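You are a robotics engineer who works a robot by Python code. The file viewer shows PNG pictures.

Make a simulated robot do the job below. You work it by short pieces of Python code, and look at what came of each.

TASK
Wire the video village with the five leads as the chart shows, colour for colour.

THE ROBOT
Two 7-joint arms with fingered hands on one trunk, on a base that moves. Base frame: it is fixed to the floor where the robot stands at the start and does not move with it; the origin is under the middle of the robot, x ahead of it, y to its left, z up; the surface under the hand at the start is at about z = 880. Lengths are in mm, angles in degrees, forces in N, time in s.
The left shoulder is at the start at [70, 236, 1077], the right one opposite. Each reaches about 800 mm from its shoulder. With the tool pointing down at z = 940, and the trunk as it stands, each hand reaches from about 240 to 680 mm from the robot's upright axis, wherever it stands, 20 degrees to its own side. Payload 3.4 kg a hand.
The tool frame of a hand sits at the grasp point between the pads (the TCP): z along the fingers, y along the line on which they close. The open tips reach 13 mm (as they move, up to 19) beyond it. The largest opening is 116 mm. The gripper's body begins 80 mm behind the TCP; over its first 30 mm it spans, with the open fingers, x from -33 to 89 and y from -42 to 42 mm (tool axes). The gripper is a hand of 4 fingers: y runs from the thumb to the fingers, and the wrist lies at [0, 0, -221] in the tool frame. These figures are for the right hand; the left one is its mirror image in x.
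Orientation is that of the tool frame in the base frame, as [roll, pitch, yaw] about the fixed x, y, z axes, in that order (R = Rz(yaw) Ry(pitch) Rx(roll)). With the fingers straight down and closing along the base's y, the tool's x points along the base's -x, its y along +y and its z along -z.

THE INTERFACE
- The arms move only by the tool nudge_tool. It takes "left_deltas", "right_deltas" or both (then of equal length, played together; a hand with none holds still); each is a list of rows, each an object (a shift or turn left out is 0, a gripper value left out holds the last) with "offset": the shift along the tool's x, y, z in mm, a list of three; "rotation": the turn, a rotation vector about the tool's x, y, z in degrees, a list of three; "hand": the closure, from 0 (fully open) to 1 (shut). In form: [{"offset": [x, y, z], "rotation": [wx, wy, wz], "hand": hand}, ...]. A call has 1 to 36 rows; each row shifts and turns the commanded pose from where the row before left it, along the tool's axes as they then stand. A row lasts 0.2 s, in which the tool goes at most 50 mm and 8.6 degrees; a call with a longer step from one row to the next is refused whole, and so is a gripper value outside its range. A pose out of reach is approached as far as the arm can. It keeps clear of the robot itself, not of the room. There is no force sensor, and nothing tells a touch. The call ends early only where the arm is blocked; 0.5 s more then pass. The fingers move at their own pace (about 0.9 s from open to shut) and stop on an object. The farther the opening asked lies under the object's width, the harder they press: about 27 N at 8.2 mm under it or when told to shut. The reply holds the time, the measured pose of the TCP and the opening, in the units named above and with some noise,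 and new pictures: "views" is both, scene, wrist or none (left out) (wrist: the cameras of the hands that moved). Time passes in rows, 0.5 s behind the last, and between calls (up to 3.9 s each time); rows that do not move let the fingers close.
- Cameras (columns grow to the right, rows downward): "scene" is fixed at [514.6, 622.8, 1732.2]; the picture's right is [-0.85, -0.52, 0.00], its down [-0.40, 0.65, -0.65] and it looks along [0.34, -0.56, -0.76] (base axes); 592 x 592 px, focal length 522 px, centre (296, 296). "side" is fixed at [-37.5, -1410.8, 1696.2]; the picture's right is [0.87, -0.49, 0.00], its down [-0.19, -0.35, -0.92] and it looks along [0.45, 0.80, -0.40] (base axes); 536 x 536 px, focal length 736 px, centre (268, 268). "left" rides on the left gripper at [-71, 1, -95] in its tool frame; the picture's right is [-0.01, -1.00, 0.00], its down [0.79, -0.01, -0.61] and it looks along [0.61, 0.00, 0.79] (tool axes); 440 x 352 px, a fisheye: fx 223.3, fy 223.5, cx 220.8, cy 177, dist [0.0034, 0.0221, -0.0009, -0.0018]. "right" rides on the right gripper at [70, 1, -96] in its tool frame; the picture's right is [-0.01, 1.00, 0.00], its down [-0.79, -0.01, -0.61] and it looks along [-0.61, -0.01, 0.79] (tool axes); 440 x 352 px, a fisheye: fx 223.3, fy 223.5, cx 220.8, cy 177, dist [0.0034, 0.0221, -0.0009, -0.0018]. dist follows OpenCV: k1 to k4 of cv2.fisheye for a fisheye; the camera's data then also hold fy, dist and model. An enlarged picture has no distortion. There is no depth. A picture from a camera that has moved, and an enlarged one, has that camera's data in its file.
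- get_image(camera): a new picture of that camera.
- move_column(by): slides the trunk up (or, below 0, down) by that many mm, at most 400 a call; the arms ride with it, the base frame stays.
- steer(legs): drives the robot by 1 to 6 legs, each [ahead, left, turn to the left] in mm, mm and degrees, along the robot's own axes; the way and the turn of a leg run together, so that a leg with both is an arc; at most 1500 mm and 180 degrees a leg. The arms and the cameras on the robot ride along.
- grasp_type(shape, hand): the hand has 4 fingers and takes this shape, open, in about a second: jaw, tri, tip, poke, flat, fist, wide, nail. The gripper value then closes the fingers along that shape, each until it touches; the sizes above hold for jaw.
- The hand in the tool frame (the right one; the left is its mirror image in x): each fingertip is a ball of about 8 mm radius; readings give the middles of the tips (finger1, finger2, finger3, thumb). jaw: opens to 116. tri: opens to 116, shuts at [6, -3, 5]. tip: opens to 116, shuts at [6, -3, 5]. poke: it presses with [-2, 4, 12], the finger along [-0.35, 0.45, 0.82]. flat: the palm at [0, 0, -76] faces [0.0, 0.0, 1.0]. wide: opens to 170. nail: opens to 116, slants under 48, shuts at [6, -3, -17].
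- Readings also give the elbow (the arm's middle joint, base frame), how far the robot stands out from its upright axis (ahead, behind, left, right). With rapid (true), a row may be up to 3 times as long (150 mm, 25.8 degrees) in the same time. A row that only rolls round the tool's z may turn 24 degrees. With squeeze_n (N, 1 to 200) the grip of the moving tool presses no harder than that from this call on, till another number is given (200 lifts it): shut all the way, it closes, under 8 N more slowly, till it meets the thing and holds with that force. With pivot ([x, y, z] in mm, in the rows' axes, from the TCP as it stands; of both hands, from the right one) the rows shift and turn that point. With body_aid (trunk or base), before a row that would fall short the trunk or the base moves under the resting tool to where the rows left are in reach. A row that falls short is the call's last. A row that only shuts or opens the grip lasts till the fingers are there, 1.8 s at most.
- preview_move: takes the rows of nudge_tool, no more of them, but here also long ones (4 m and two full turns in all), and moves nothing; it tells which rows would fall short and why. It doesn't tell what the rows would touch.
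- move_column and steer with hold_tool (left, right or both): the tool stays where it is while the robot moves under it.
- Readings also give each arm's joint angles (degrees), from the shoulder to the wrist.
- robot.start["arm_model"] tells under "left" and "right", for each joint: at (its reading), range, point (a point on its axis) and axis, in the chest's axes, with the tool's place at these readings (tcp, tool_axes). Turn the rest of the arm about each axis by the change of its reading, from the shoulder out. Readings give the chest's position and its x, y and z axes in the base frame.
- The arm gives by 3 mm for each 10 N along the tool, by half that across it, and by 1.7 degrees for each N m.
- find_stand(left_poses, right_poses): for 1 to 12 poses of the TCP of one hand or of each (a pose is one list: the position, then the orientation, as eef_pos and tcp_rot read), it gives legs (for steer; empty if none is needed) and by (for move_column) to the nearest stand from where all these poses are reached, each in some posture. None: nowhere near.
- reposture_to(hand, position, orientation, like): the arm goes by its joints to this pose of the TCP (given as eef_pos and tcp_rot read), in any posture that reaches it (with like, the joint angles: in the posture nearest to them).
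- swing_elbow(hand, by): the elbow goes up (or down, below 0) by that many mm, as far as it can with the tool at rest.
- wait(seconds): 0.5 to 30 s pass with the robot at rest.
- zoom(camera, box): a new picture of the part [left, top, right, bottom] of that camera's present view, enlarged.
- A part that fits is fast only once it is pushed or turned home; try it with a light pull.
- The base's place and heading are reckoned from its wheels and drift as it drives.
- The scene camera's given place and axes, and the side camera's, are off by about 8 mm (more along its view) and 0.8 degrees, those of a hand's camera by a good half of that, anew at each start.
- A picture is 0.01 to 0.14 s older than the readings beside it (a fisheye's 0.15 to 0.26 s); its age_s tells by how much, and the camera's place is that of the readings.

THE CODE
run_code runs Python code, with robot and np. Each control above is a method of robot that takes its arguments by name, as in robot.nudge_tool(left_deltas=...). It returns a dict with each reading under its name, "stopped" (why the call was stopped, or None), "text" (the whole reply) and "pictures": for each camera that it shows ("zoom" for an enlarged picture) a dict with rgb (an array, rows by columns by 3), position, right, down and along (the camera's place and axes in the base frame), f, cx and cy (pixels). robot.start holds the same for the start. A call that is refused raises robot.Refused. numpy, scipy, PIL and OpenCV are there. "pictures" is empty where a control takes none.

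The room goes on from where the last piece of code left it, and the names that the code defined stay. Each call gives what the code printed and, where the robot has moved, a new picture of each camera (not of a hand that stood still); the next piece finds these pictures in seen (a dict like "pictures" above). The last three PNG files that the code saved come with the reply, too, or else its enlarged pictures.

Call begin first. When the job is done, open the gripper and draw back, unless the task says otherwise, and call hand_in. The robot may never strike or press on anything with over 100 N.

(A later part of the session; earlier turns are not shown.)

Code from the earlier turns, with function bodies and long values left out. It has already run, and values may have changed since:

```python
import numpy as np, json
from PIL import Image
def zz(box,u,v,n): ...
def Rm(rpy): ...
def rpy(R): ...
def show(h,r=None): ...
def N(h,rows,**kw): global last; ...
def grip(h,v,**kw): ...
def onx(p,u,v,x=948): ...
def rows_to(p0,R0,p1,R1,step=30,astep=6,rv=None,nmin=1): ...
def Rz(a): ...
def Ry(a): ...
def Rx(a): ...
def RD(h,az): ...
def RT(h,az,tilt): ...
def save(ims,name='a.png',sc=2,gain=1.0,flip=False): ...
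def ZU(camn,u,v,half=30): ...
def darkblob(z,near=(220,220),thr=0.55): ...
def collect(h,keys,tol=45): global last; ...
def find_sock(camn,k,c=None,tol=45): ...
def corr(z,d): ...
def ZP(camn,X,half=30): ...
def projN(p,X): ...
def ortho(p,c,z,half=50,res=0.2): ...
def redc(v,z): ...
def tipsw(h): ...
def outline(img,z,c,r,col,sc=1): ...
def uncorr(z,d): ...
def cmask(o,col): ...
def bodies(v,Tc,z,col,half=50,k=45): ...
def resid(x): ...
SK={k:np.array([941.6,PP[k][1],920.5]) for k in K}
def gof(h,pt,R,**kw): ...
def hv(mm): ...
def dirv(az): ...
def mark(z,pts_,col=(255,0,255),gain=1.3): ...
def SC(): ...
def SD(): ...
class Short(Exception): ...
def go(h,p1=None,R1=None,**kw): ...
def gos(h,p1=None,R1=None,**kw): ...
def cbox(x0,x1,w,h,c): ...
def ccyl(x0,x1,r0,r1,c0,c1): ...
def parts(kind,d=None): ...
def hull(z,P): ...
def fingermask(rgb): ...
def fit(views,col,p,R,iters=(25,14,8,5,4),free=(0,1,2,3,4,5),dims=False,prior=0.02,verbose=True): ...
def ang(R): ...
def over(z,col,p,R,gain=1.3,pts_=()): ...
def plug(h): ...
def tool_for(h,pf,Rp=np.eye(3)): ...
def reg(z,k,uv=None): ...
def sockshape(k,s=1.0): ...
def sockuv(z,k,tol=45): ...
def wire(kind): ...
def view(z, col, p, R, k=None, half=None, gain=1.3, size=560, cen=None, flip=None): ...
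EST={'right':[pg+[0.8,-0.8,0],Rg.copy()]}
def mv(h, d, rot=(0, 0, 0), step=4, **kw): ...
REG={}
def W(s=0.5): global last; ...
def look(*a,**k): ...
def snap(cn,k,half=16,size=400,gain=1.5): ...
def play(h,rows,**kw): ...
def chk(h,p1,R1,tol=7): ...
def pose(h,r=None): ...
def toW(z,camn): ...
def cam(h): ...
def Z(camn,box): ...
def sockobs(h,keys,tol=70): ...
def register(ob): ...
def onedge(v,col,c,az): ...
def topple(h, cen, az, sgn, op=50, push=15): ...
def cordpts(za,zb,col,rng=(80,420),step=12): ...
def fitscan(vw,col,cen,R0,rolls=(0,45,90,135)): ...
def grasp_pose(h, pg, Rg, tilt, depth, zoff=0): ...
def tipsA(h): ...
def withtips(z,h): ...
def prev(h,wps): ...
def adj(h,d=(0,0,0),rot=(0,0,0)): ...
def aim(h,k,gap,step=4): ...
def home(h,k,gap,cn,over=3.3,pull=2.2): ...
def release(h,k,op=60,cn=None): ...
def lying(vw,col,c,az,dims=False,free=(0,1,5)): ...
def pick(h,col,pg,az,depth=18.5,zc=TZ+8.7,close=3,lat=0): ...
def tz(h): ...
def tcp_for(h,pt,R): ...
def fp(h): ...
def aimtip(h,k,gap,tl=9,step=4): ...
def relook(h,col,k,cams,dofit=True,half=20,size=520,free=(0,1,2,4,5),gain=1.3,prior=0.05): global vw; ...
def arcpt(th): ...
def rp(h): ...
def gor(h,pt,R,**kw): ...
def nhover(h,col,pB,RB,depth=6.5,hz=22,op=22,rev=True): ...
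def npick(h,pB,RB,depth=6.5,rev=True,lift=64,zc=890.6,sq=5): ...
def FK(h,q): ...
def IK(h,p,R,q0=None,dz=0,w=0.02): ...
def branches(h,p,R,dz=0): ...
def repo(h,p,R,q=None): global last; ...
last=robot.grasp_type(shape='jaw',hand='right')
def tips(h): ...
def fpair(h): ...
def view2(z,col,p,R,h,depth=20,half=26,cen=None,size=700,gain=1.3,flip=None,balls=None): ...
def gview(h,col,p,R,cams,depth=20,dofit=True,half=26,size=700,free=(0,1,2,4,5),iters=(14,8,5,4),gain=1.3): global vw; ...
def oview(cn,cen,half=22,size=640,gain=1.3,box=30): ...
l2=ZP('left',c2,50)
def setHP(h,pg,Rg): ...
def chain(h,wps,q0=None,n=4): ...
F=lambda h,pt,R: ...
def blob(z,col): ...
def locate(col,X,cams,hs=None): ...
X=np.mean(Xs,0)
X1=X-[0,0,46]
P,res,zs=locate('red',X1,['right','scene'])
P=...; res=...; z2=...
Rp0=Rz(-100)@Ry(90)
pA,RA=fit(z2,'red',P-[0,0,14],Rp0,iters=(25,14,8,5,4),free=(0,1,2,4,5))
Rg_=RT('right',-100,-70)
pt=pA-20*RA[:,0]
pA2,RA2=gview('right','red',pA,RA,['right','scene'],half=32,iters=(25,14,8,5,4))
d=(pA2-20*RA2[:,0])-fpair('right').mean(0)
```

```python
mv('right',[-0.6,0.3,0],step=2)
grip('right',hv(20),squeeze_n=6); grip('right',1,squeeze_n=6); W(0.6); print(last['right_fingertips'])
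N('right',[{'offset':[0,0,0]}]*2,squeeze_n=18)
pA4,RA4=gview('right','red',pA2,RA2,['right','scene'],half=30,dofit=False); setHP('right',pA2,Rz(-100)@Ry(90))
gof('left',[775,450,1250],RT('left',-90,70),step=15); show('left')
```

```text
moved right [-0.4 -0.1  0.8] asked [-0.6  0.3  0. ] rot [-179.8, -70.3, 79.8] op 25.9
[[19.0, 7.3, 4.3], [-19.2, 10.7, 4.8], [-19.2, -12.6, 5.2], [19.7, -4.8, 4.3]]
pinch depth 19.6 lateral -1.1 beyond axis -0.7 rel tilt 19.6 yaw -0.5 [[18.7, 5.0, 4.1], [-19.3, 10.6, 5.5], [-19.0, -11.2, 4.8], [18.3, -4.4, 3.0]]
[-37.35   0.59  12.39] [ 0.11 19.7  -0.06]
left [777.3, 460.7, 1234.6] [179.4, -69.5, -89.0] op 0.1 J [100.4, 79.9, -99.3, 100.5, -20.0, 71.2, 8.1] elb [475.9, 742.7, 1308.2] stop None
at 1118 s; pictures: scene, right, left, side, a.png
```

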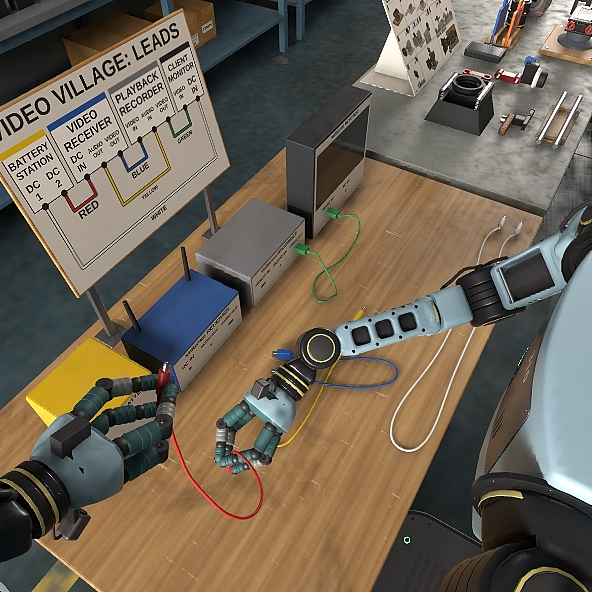

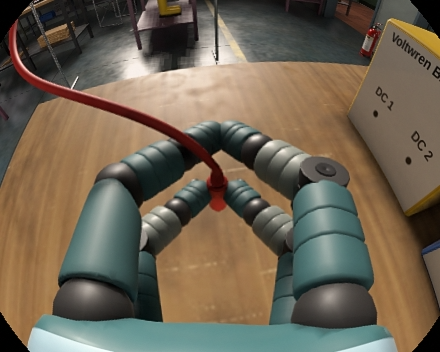

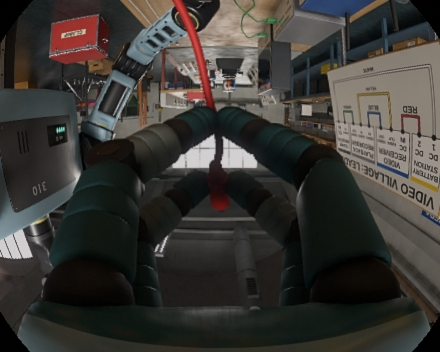

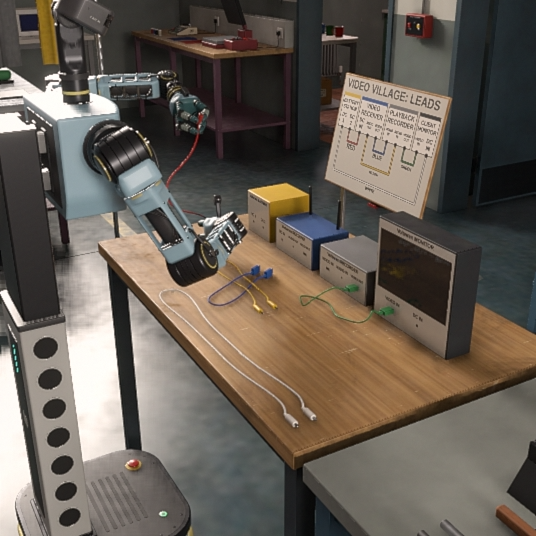

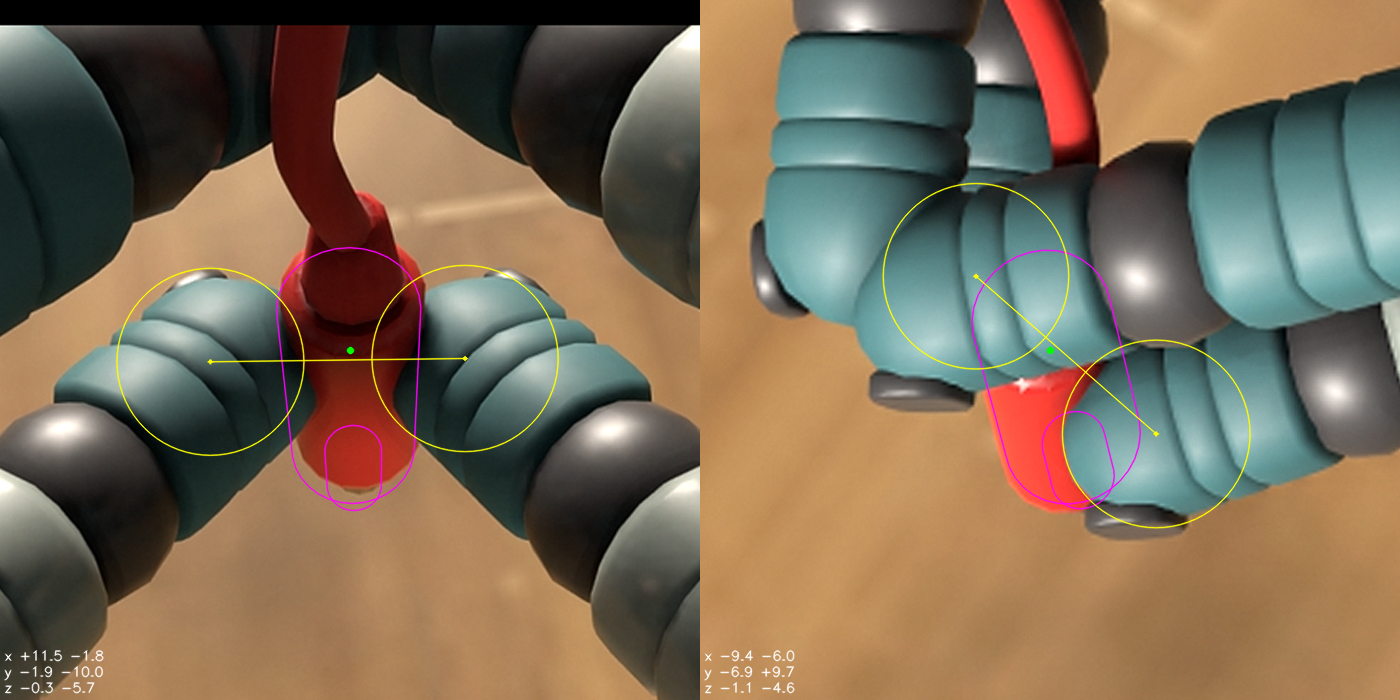

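```python
gof('right',[775,360,990],RT('right',-100,-60),step=15)
gof('left',[780,520,1100],RT('left',-88,70),step=20)
gof('right',[785,330,1000],RT('right',-100,-20),astep=5)
gof('left',[790,520,1040],RT('left',-88,70),step=20)
gof('right',[795,310,1000],RT('right',-90,5),astep=5); show('right')
gof('right',[810,290,990],RT('right',-45,12),astep=5); show('right'); print(last['right_fingertips'],last['left_fingertips'])
```

```text
right [796.5, 328.5, 1004.6] [-179.9, 5.3, 90.2] op 0.0 J [67.2, -8.5, -73.3, 63.9, 58.8, -101.6, 67.0] elb [655.3, 73.6, 1205.1] stop None
right [797.6, 304.6, 988.7] [-180.0, 12.2, 135.0] op 0.0 J [70.1, -1.8, -83.6, 75.9, 58.4, -97.8, 30.5] elb [662.2, 45.5, 1203.6] stop None
[[18.7, 5.0, 4.1], [-19.3, 10.6, 5.5], [-19.0, -10.9, 3.9], [18.3, -4.4, 3.0]] [[-18.4, 8.7, 6.2], [18.1, 12.3, 4.9], [19.2, -9.7, 4.4], [-18.6, -5.0, 4.4]]
at 1131 s; pictures: scene, right, left, side
```

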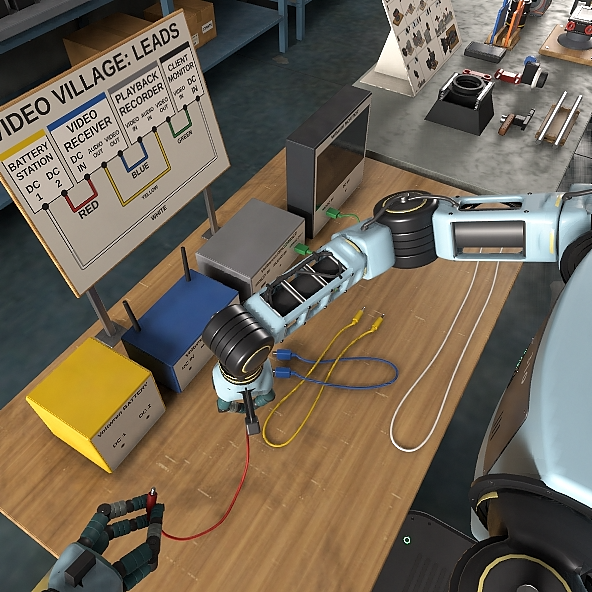

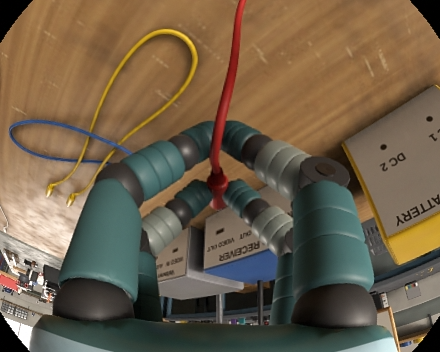

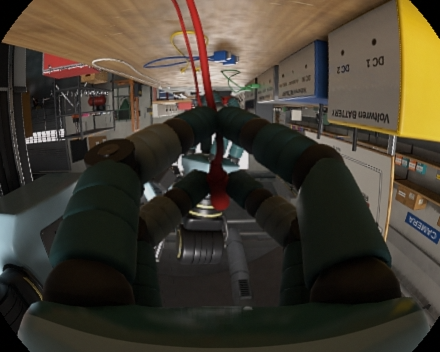

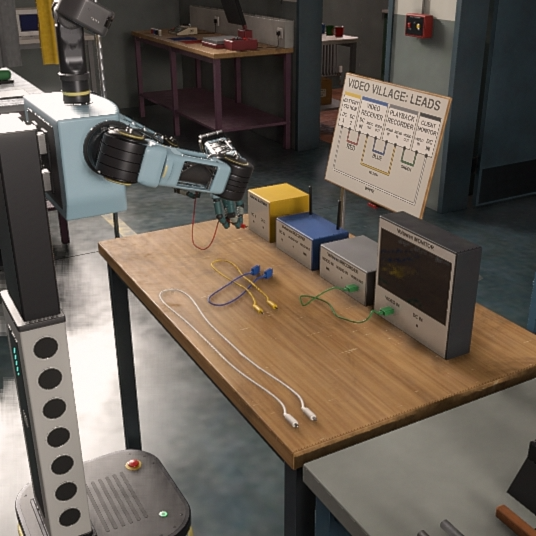

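```python
go('right',*tool_for('right',SK['rxDC']-[70,0,-40]),astep=5)
go('right',*tool_for('right',SK['rxDC']-[24,0,0]),step=10); show('right')
go('left',[845,470,1020],RT('left',-82,72),step=15); go('left',[862,410,988],RT('left',-82,72),step=12); show('left')
EST['right']=list(plug('right'))
look('right','red','rxDC',['right','left'],half=26,size=700)
```

```text
right [877.6, 281.5, 919.6] [179.6, 19.7, 179.9] op 0.0 J [68.7, 4.5, -93.1, 69.2, 52.3, -71.2, -17.3] elb [661.8, 15.7, 1197.9] stop None
left [862.6, 408.8, 988.0] [179.5, -72.0, -81.5] op 0.1 J [71.6, 50.4, -108.6, 68.8, 0.4, 57.0, -30.2] elb [589.4, 672.9, 1227.8] stop None
right [0.27 0.22 0.68]
left [2.44 1.   0.04]
est [-25.78   0.15   0.03] [0.2 0.  0.3]
at 1140 s; pictures: scene, right, left, side, a.png
```

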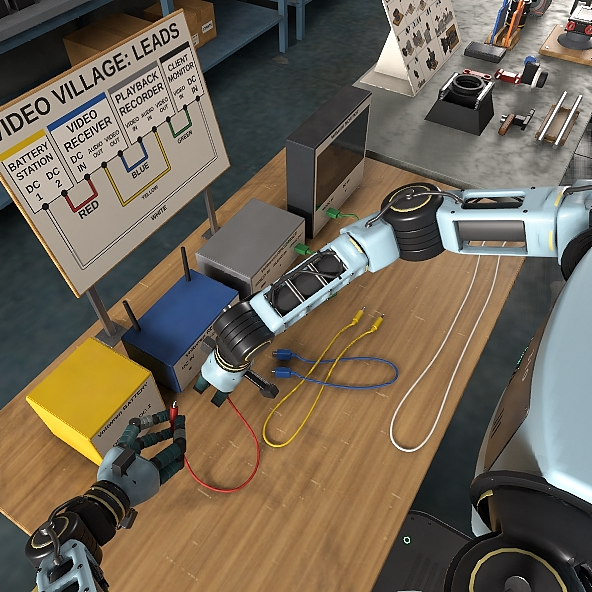

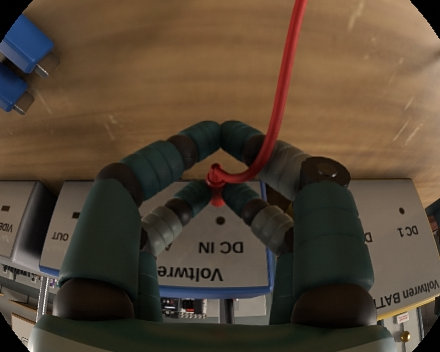

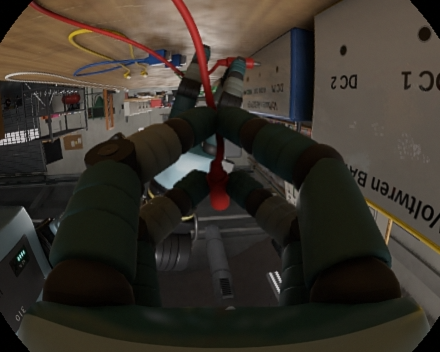

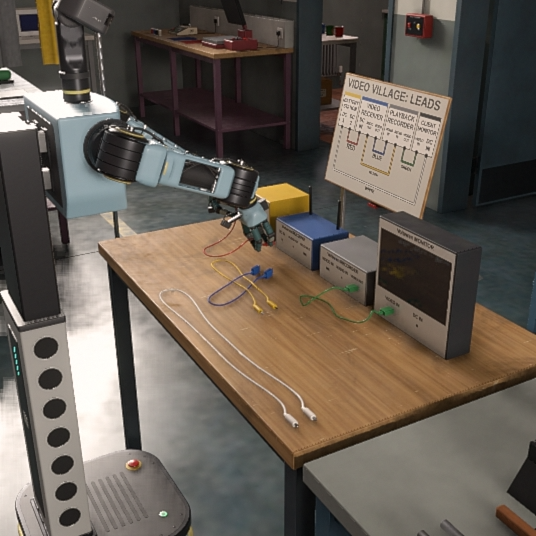

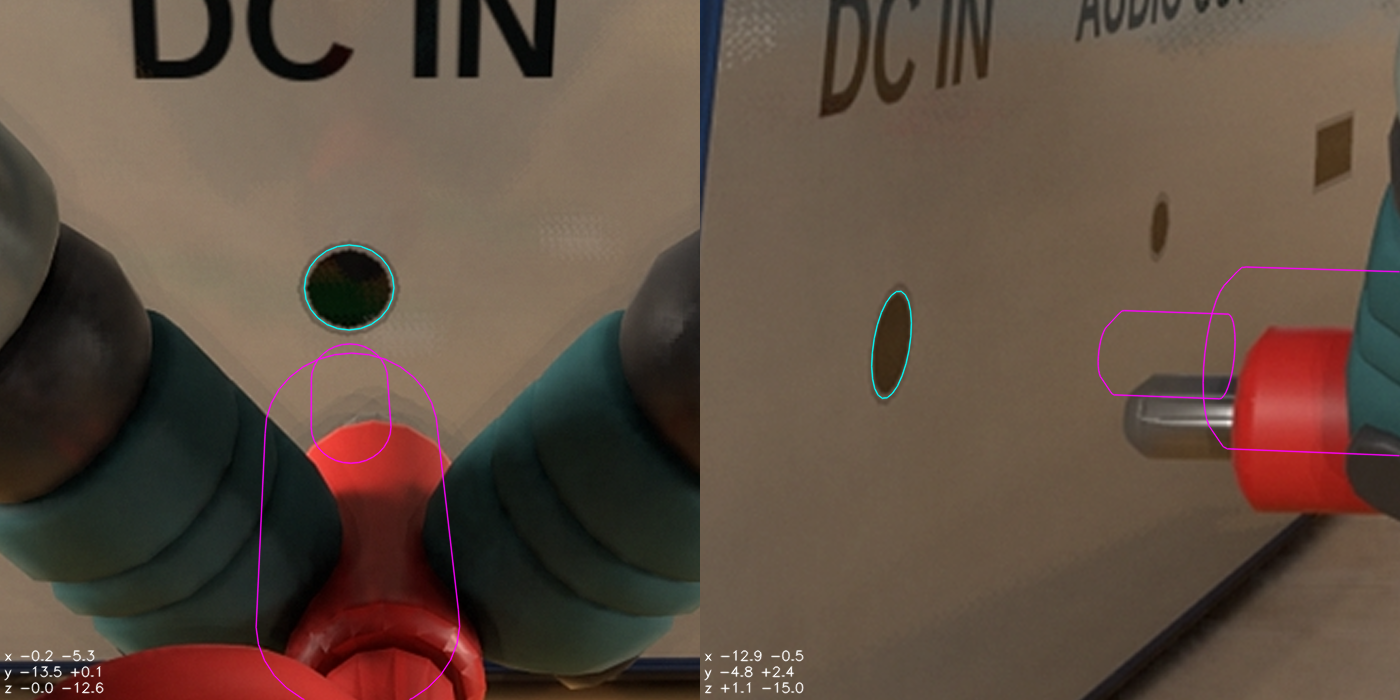

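```python
adj('right',[-1.7,-2.2,-4.5]); p,R=EST['right']
p,R=gview('right','red',p,R,['right','left'],half=30,dofit=False)
```

```text
pinch depth 18.0 lateral 0.6 beyond axis -5.3 rel tilt 19.7 yaw 0.1 [[19.3, 6.5, 3.7], [-19.1, 9.0, 5.1], [-19.0, -11.3, 5.0], [19.3, -3.9, 3.9]]
at 1141 s; pictures: scene, side, a.png
```

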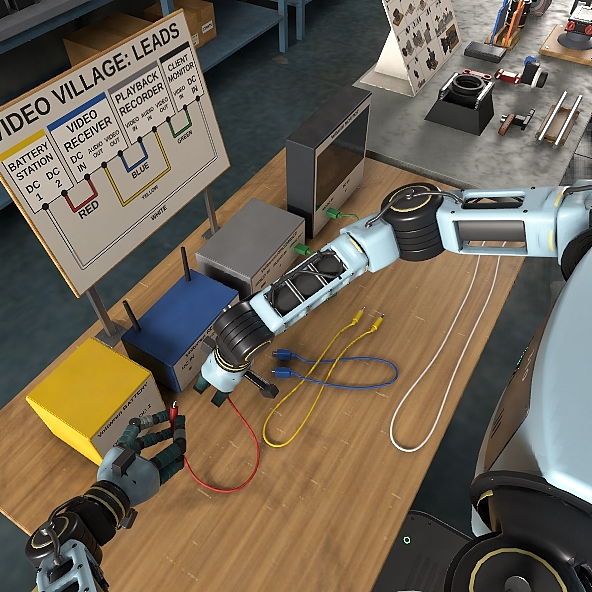

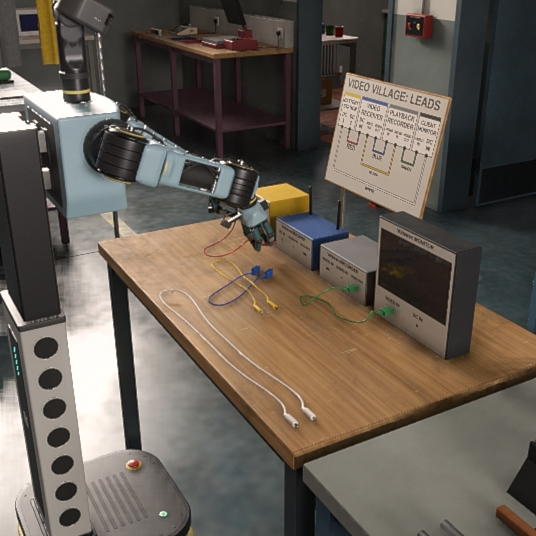

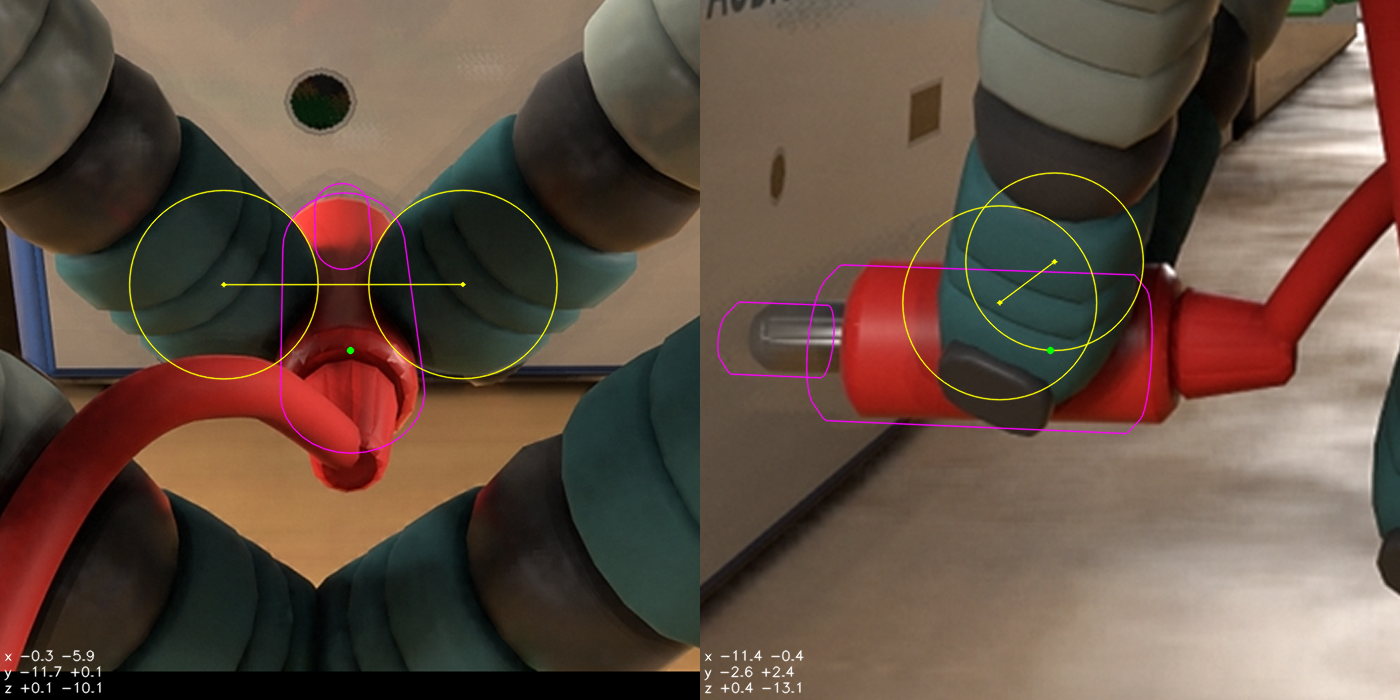

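```python
BOX={'left':[170,135,270,235],'right':[170,135,270,235]}
def own(h): 
    z=Z(h,BOX[h]); z['t']=last['time_s']; return z
a0=own('right')
N('right',[{'offset':[0,0,0]}],squeeze_n=5); a1=own('right'); b1=own('left'); W(2); a2=own('right')
print(a0['t'],a1['t'],a2['t'],last['right_fingertips'],last['left_fingertips'])
save([a0,a1,a2],'a.png',1.3,gain=1.3,flip=True); save([l2,b1],'b.png',1.5,gain=1.5,flip=True)
```

```text
1141.0 1141.9 1143.9 [[19.0, 7.8, 5.4], [-19.1, 9.0, 5.1], [-18.9, -12.1, 5.2], [19.3, -3.9, 3.9]] [[-19.4, 8.1, 6.2], [18.1, 12.3, 4.9], [19.2, -9.7, 4.4], [-19.4, -3.8, 4.5]]
at 1144 s; pictures: scene, side, a.png, b.png
```

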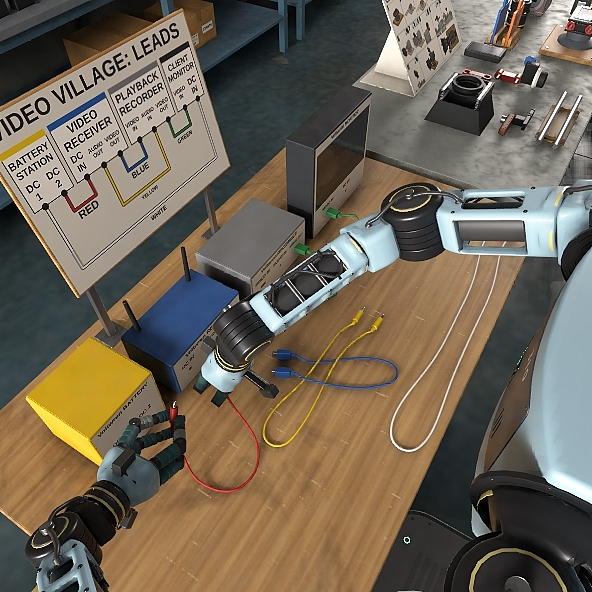

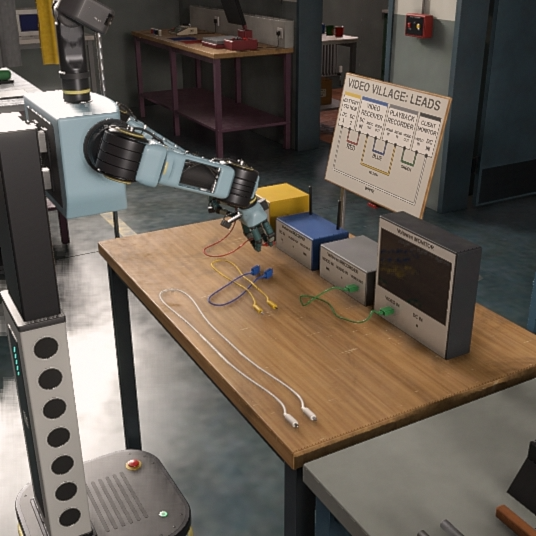

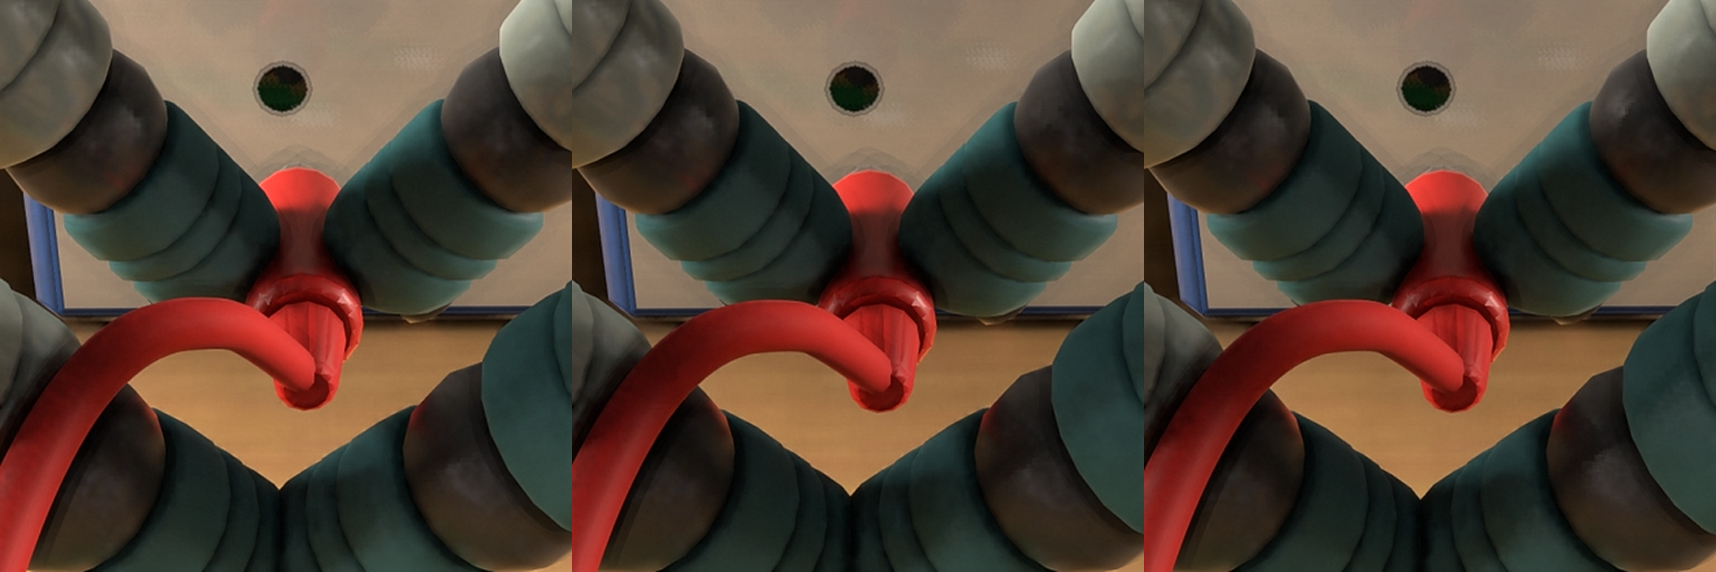

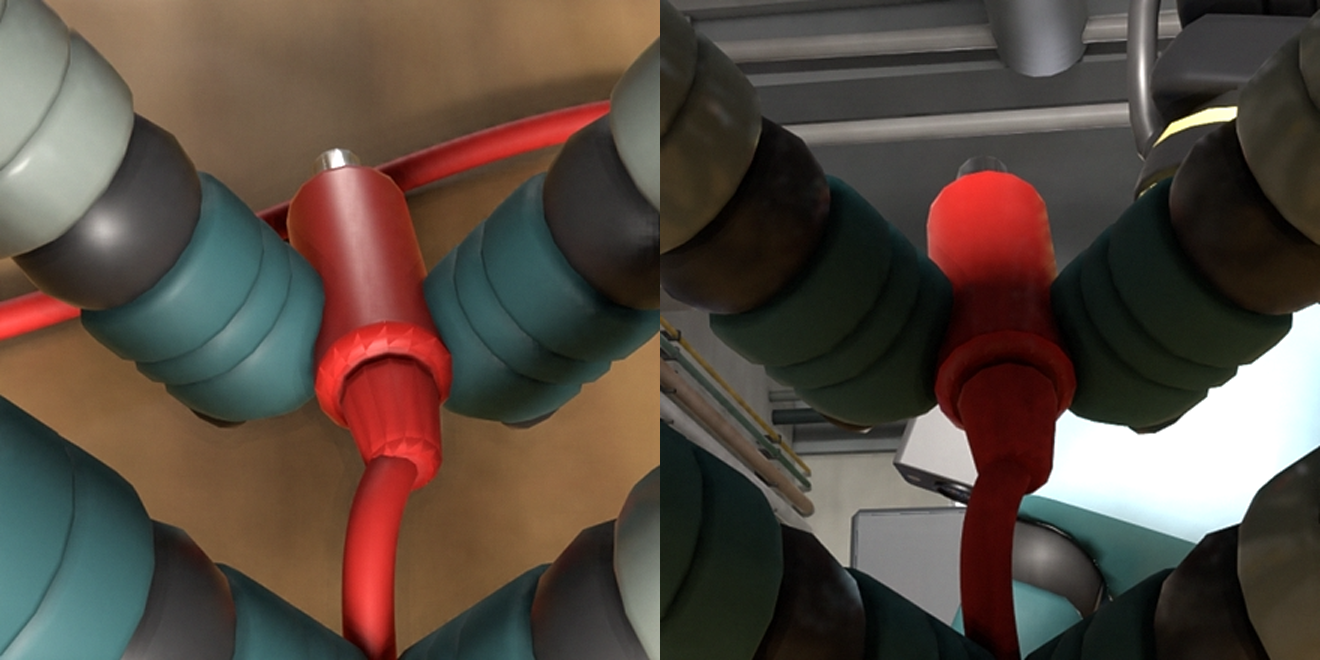

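```python
adj('right',[0,0,-0.2],[0,1.5,1.5]); aim('right','rxDC',12,step=6)
look('right','red','rxDC',['right','left'],half=17,size=700,fresh=False); print(last['time_s'])
```

```text
moved right [15.6   2.11  3.8 ] asked [15.46  3.15  3.67] rot [180.0, 21.3, 178.3] op 0.0
right None
left None
est [-12.   0.   0.] [-0. -0. -0.]
1146.0
at 1146 s; pictures: scene, right, side, a.png
```

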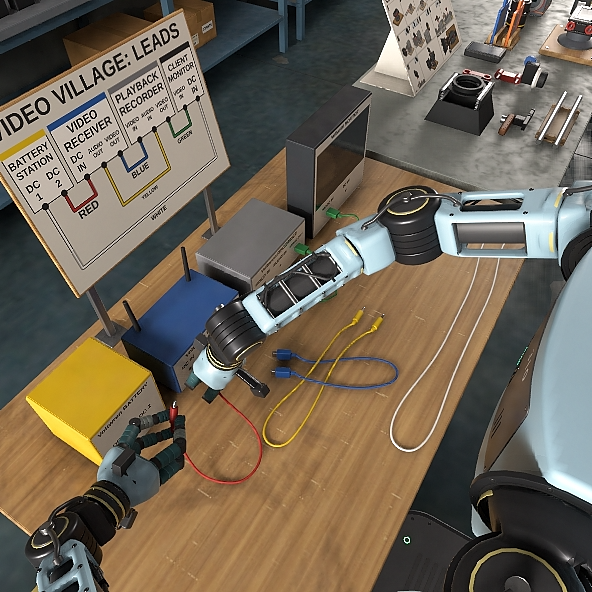

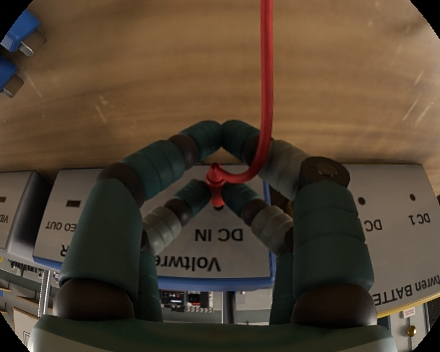

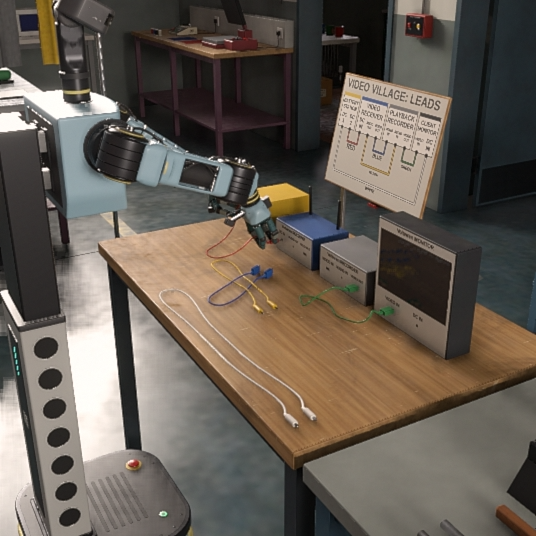

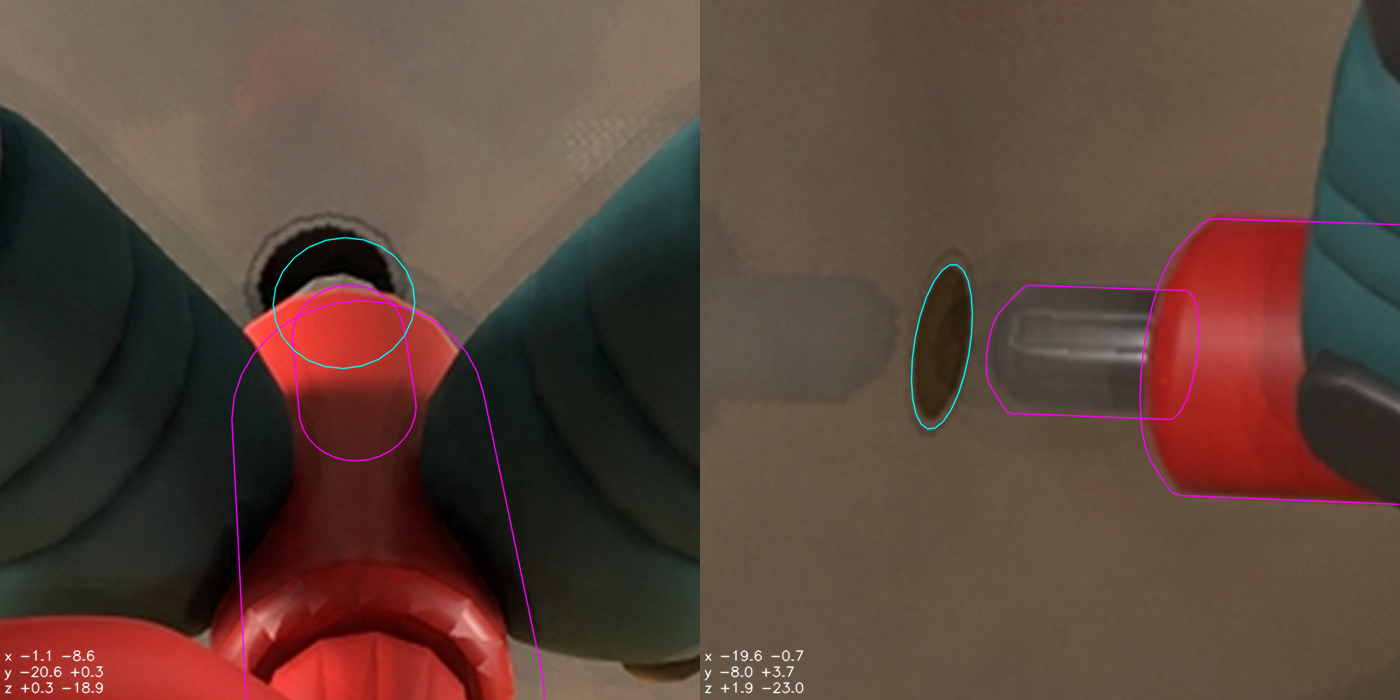

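```python
adj('right',[0,-0.5,0.1],[0,0,-2.0]); aim('right','rxDC',10,step=3)
ims=[]
def stepin(h,k,cn,ds,sq=None,size=440):
    ims=[]
    for i,d in enumerate(ds):
        kw={} if sq is None else {'squeeze_n':sq[i]}
        mv(h,[d,0,0],step=1.5,**kw); W(0.5); ims.append(snap(cn,k,half=20,size=size))
    Image.fromarray(np.hstack(ims)).save('a.png')
stepin('right','rxDC','left',[3,2.5],sq=[8,12],size=700); print(last['time_s'],last['right_fingertips'])
```

```text
moved right [2.3 0.3 1.4] asked [ 1.96 -0.78 -0.1 ] rot [-179.9, 21.1, 180.0] op 0.0
moved right [ 1.1 -0.1 -1. ] asked [3. 0. 0.] rot [-179.9, 21.1, 180.0] op 0.0
moved right [2.1 0.  0.9] asked [2.5 0.  0. ] rot [-179.9, 21.2, -180.0] op 0.0
1149.6 [[19.0, 7.8, 5.4], [-19.1, 9.0, 5.1], [-18.9, -12.1, 5.2], [19.3, -3.9, 3.9]]
at 1150 s; pictures: scene, right, side, a.png
```

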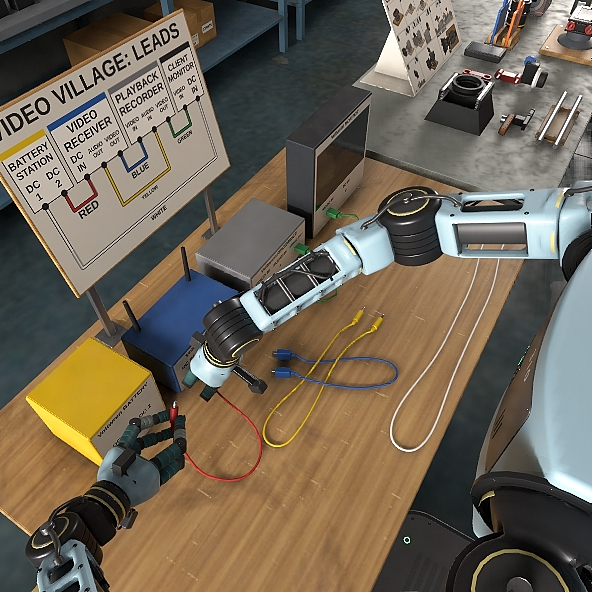

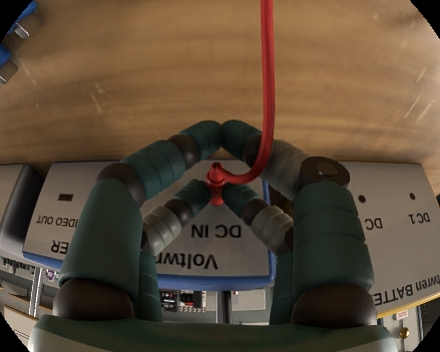

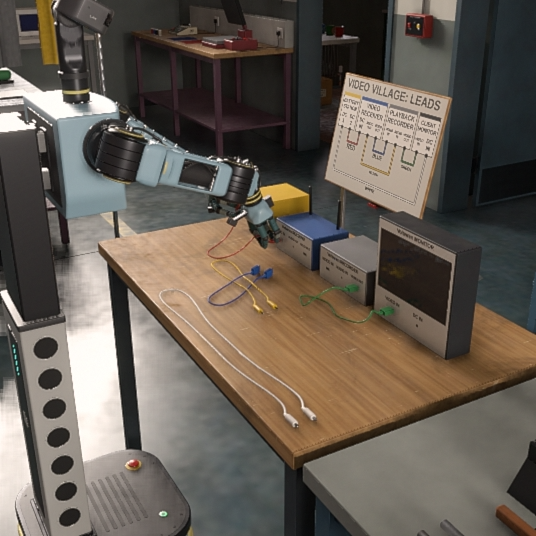

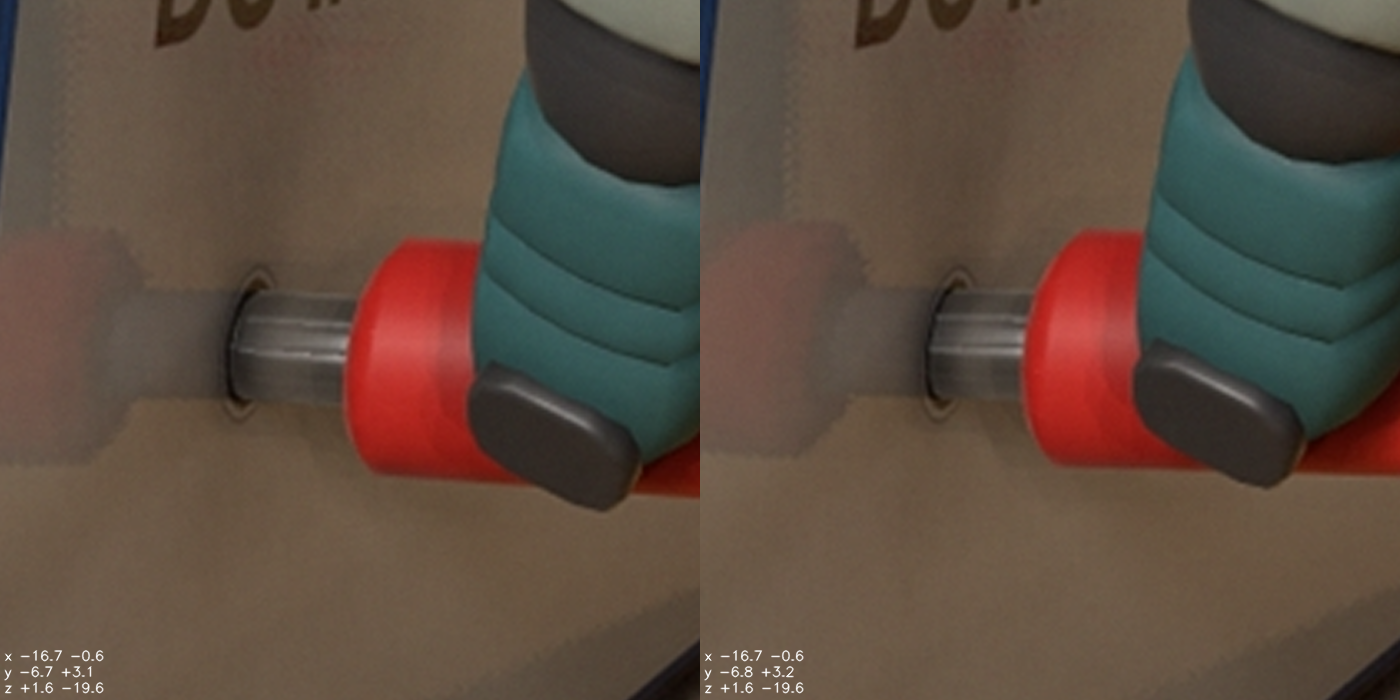

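```python
def stepin(h,k,cn,ds,sq=None,size=600,half=24):
    ims=[]
    for i,d in enumerate(ds):
        kw={} if sq is None else {'squeeze_n':sq[i]}
        mv(h,d,step=1.5,**kw); W(0.5); cen=SK[k]-[14,0,0]
        z=ZP(cn,cen,30)
        if (cn,k) in REG: z=dict(z,position=z['position']+REG[(cn,k)])
        ims.append(view(z,None,cen,np.eye(3),None,half=half,cen=cen,size=size,gain=1.5))
    Image.fromarray(np.hstack(ims)).save('a.png'); print(last['time_s'],last[h+'_fingertips'])
stepin('right','rxDC','left',[[2.2,0,-1.5],[2.2,0,-0.8]],sq=[16,16],size=800)
```

```text
moved right [3.2 0.5 0.2] asked [ 2.2  0.  -1.5] rot [-179.9, 21.4, -179.9] op 0.0
moved right [ 0.2 -0.9 -0.9] asked [ 2.2  0.  -0.8] rot [-179.9, 21.3, -179.9] op 0.0
1152.7 [[19.0, 7.8, 5.4], [-18.4, 4.7, 3.3], [-18.6, -6.8, 3.1], [19.3, -3.9, 3.9]]
at 1153 s; pictures: scene, right, side, a.png
```

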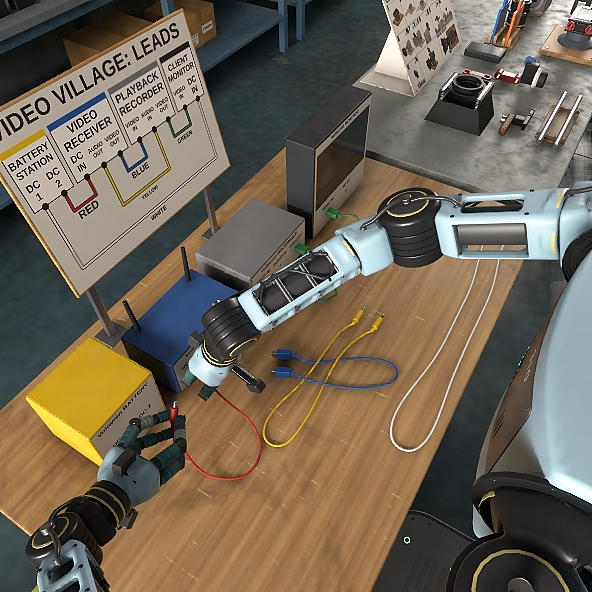

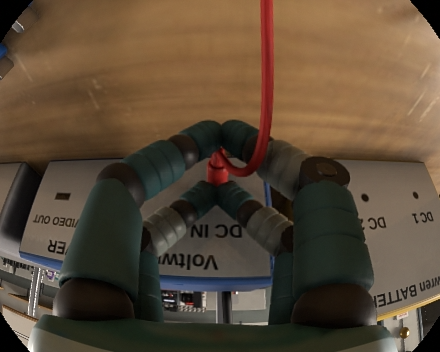

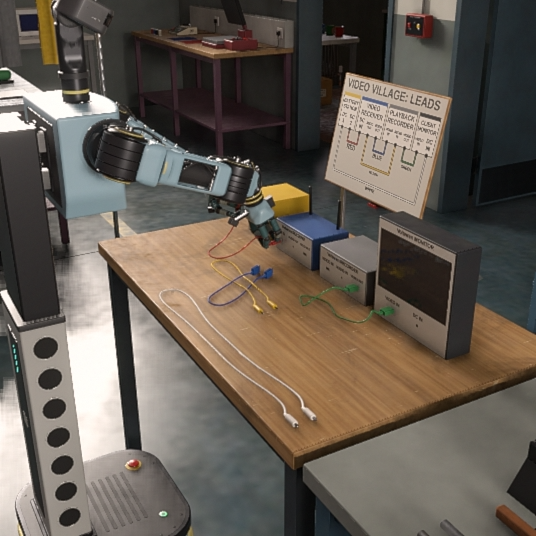

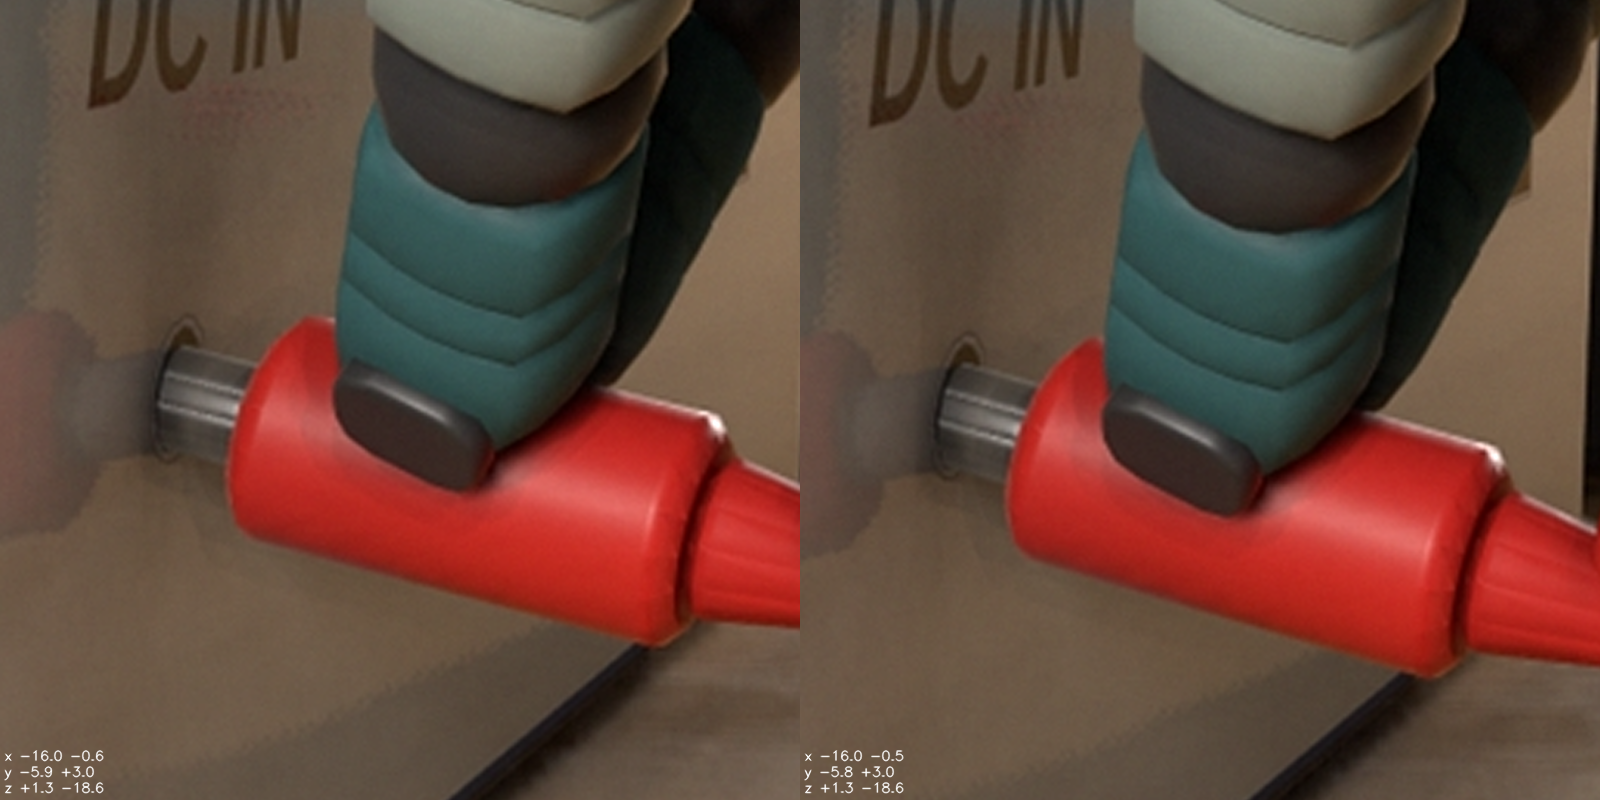

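```python
N('right',[{'offset':[0,0,-1.0],'hand':hv(14)},{'hand':hv(22)},{'hand':hv(30)}],squeeze_n=6)
mv('right',[-13,0,2],step=4)
Rp=Ry(-13); EST['right']=[SK['rxDC']-5.5*Rp[:,0],Rp]
W(0.5); cen=SK['rxDC']-[18,0,4]
vw=[ZP('right',cen,50),ZP('left',cen,30)]
vw[1]=dict(vw[1],position=vw[1]['position']+REG[('left','rxDC')])
Image.fromarray(np.hstack([view(v,'red',*EST['right'],'rxDC',half=30,cen=cen,size=750,gain=1.4) for v in vw])).save('a.png'); print(last['time_s'])
```

```text
moved right [-12.5    0.59   2.6 ] asked [-13.   0.   2.] rot [-180.0, 21.3, -180.0] op 29.3
1156.3
at 1156 s; pictures: scene, right, side, a.png
```

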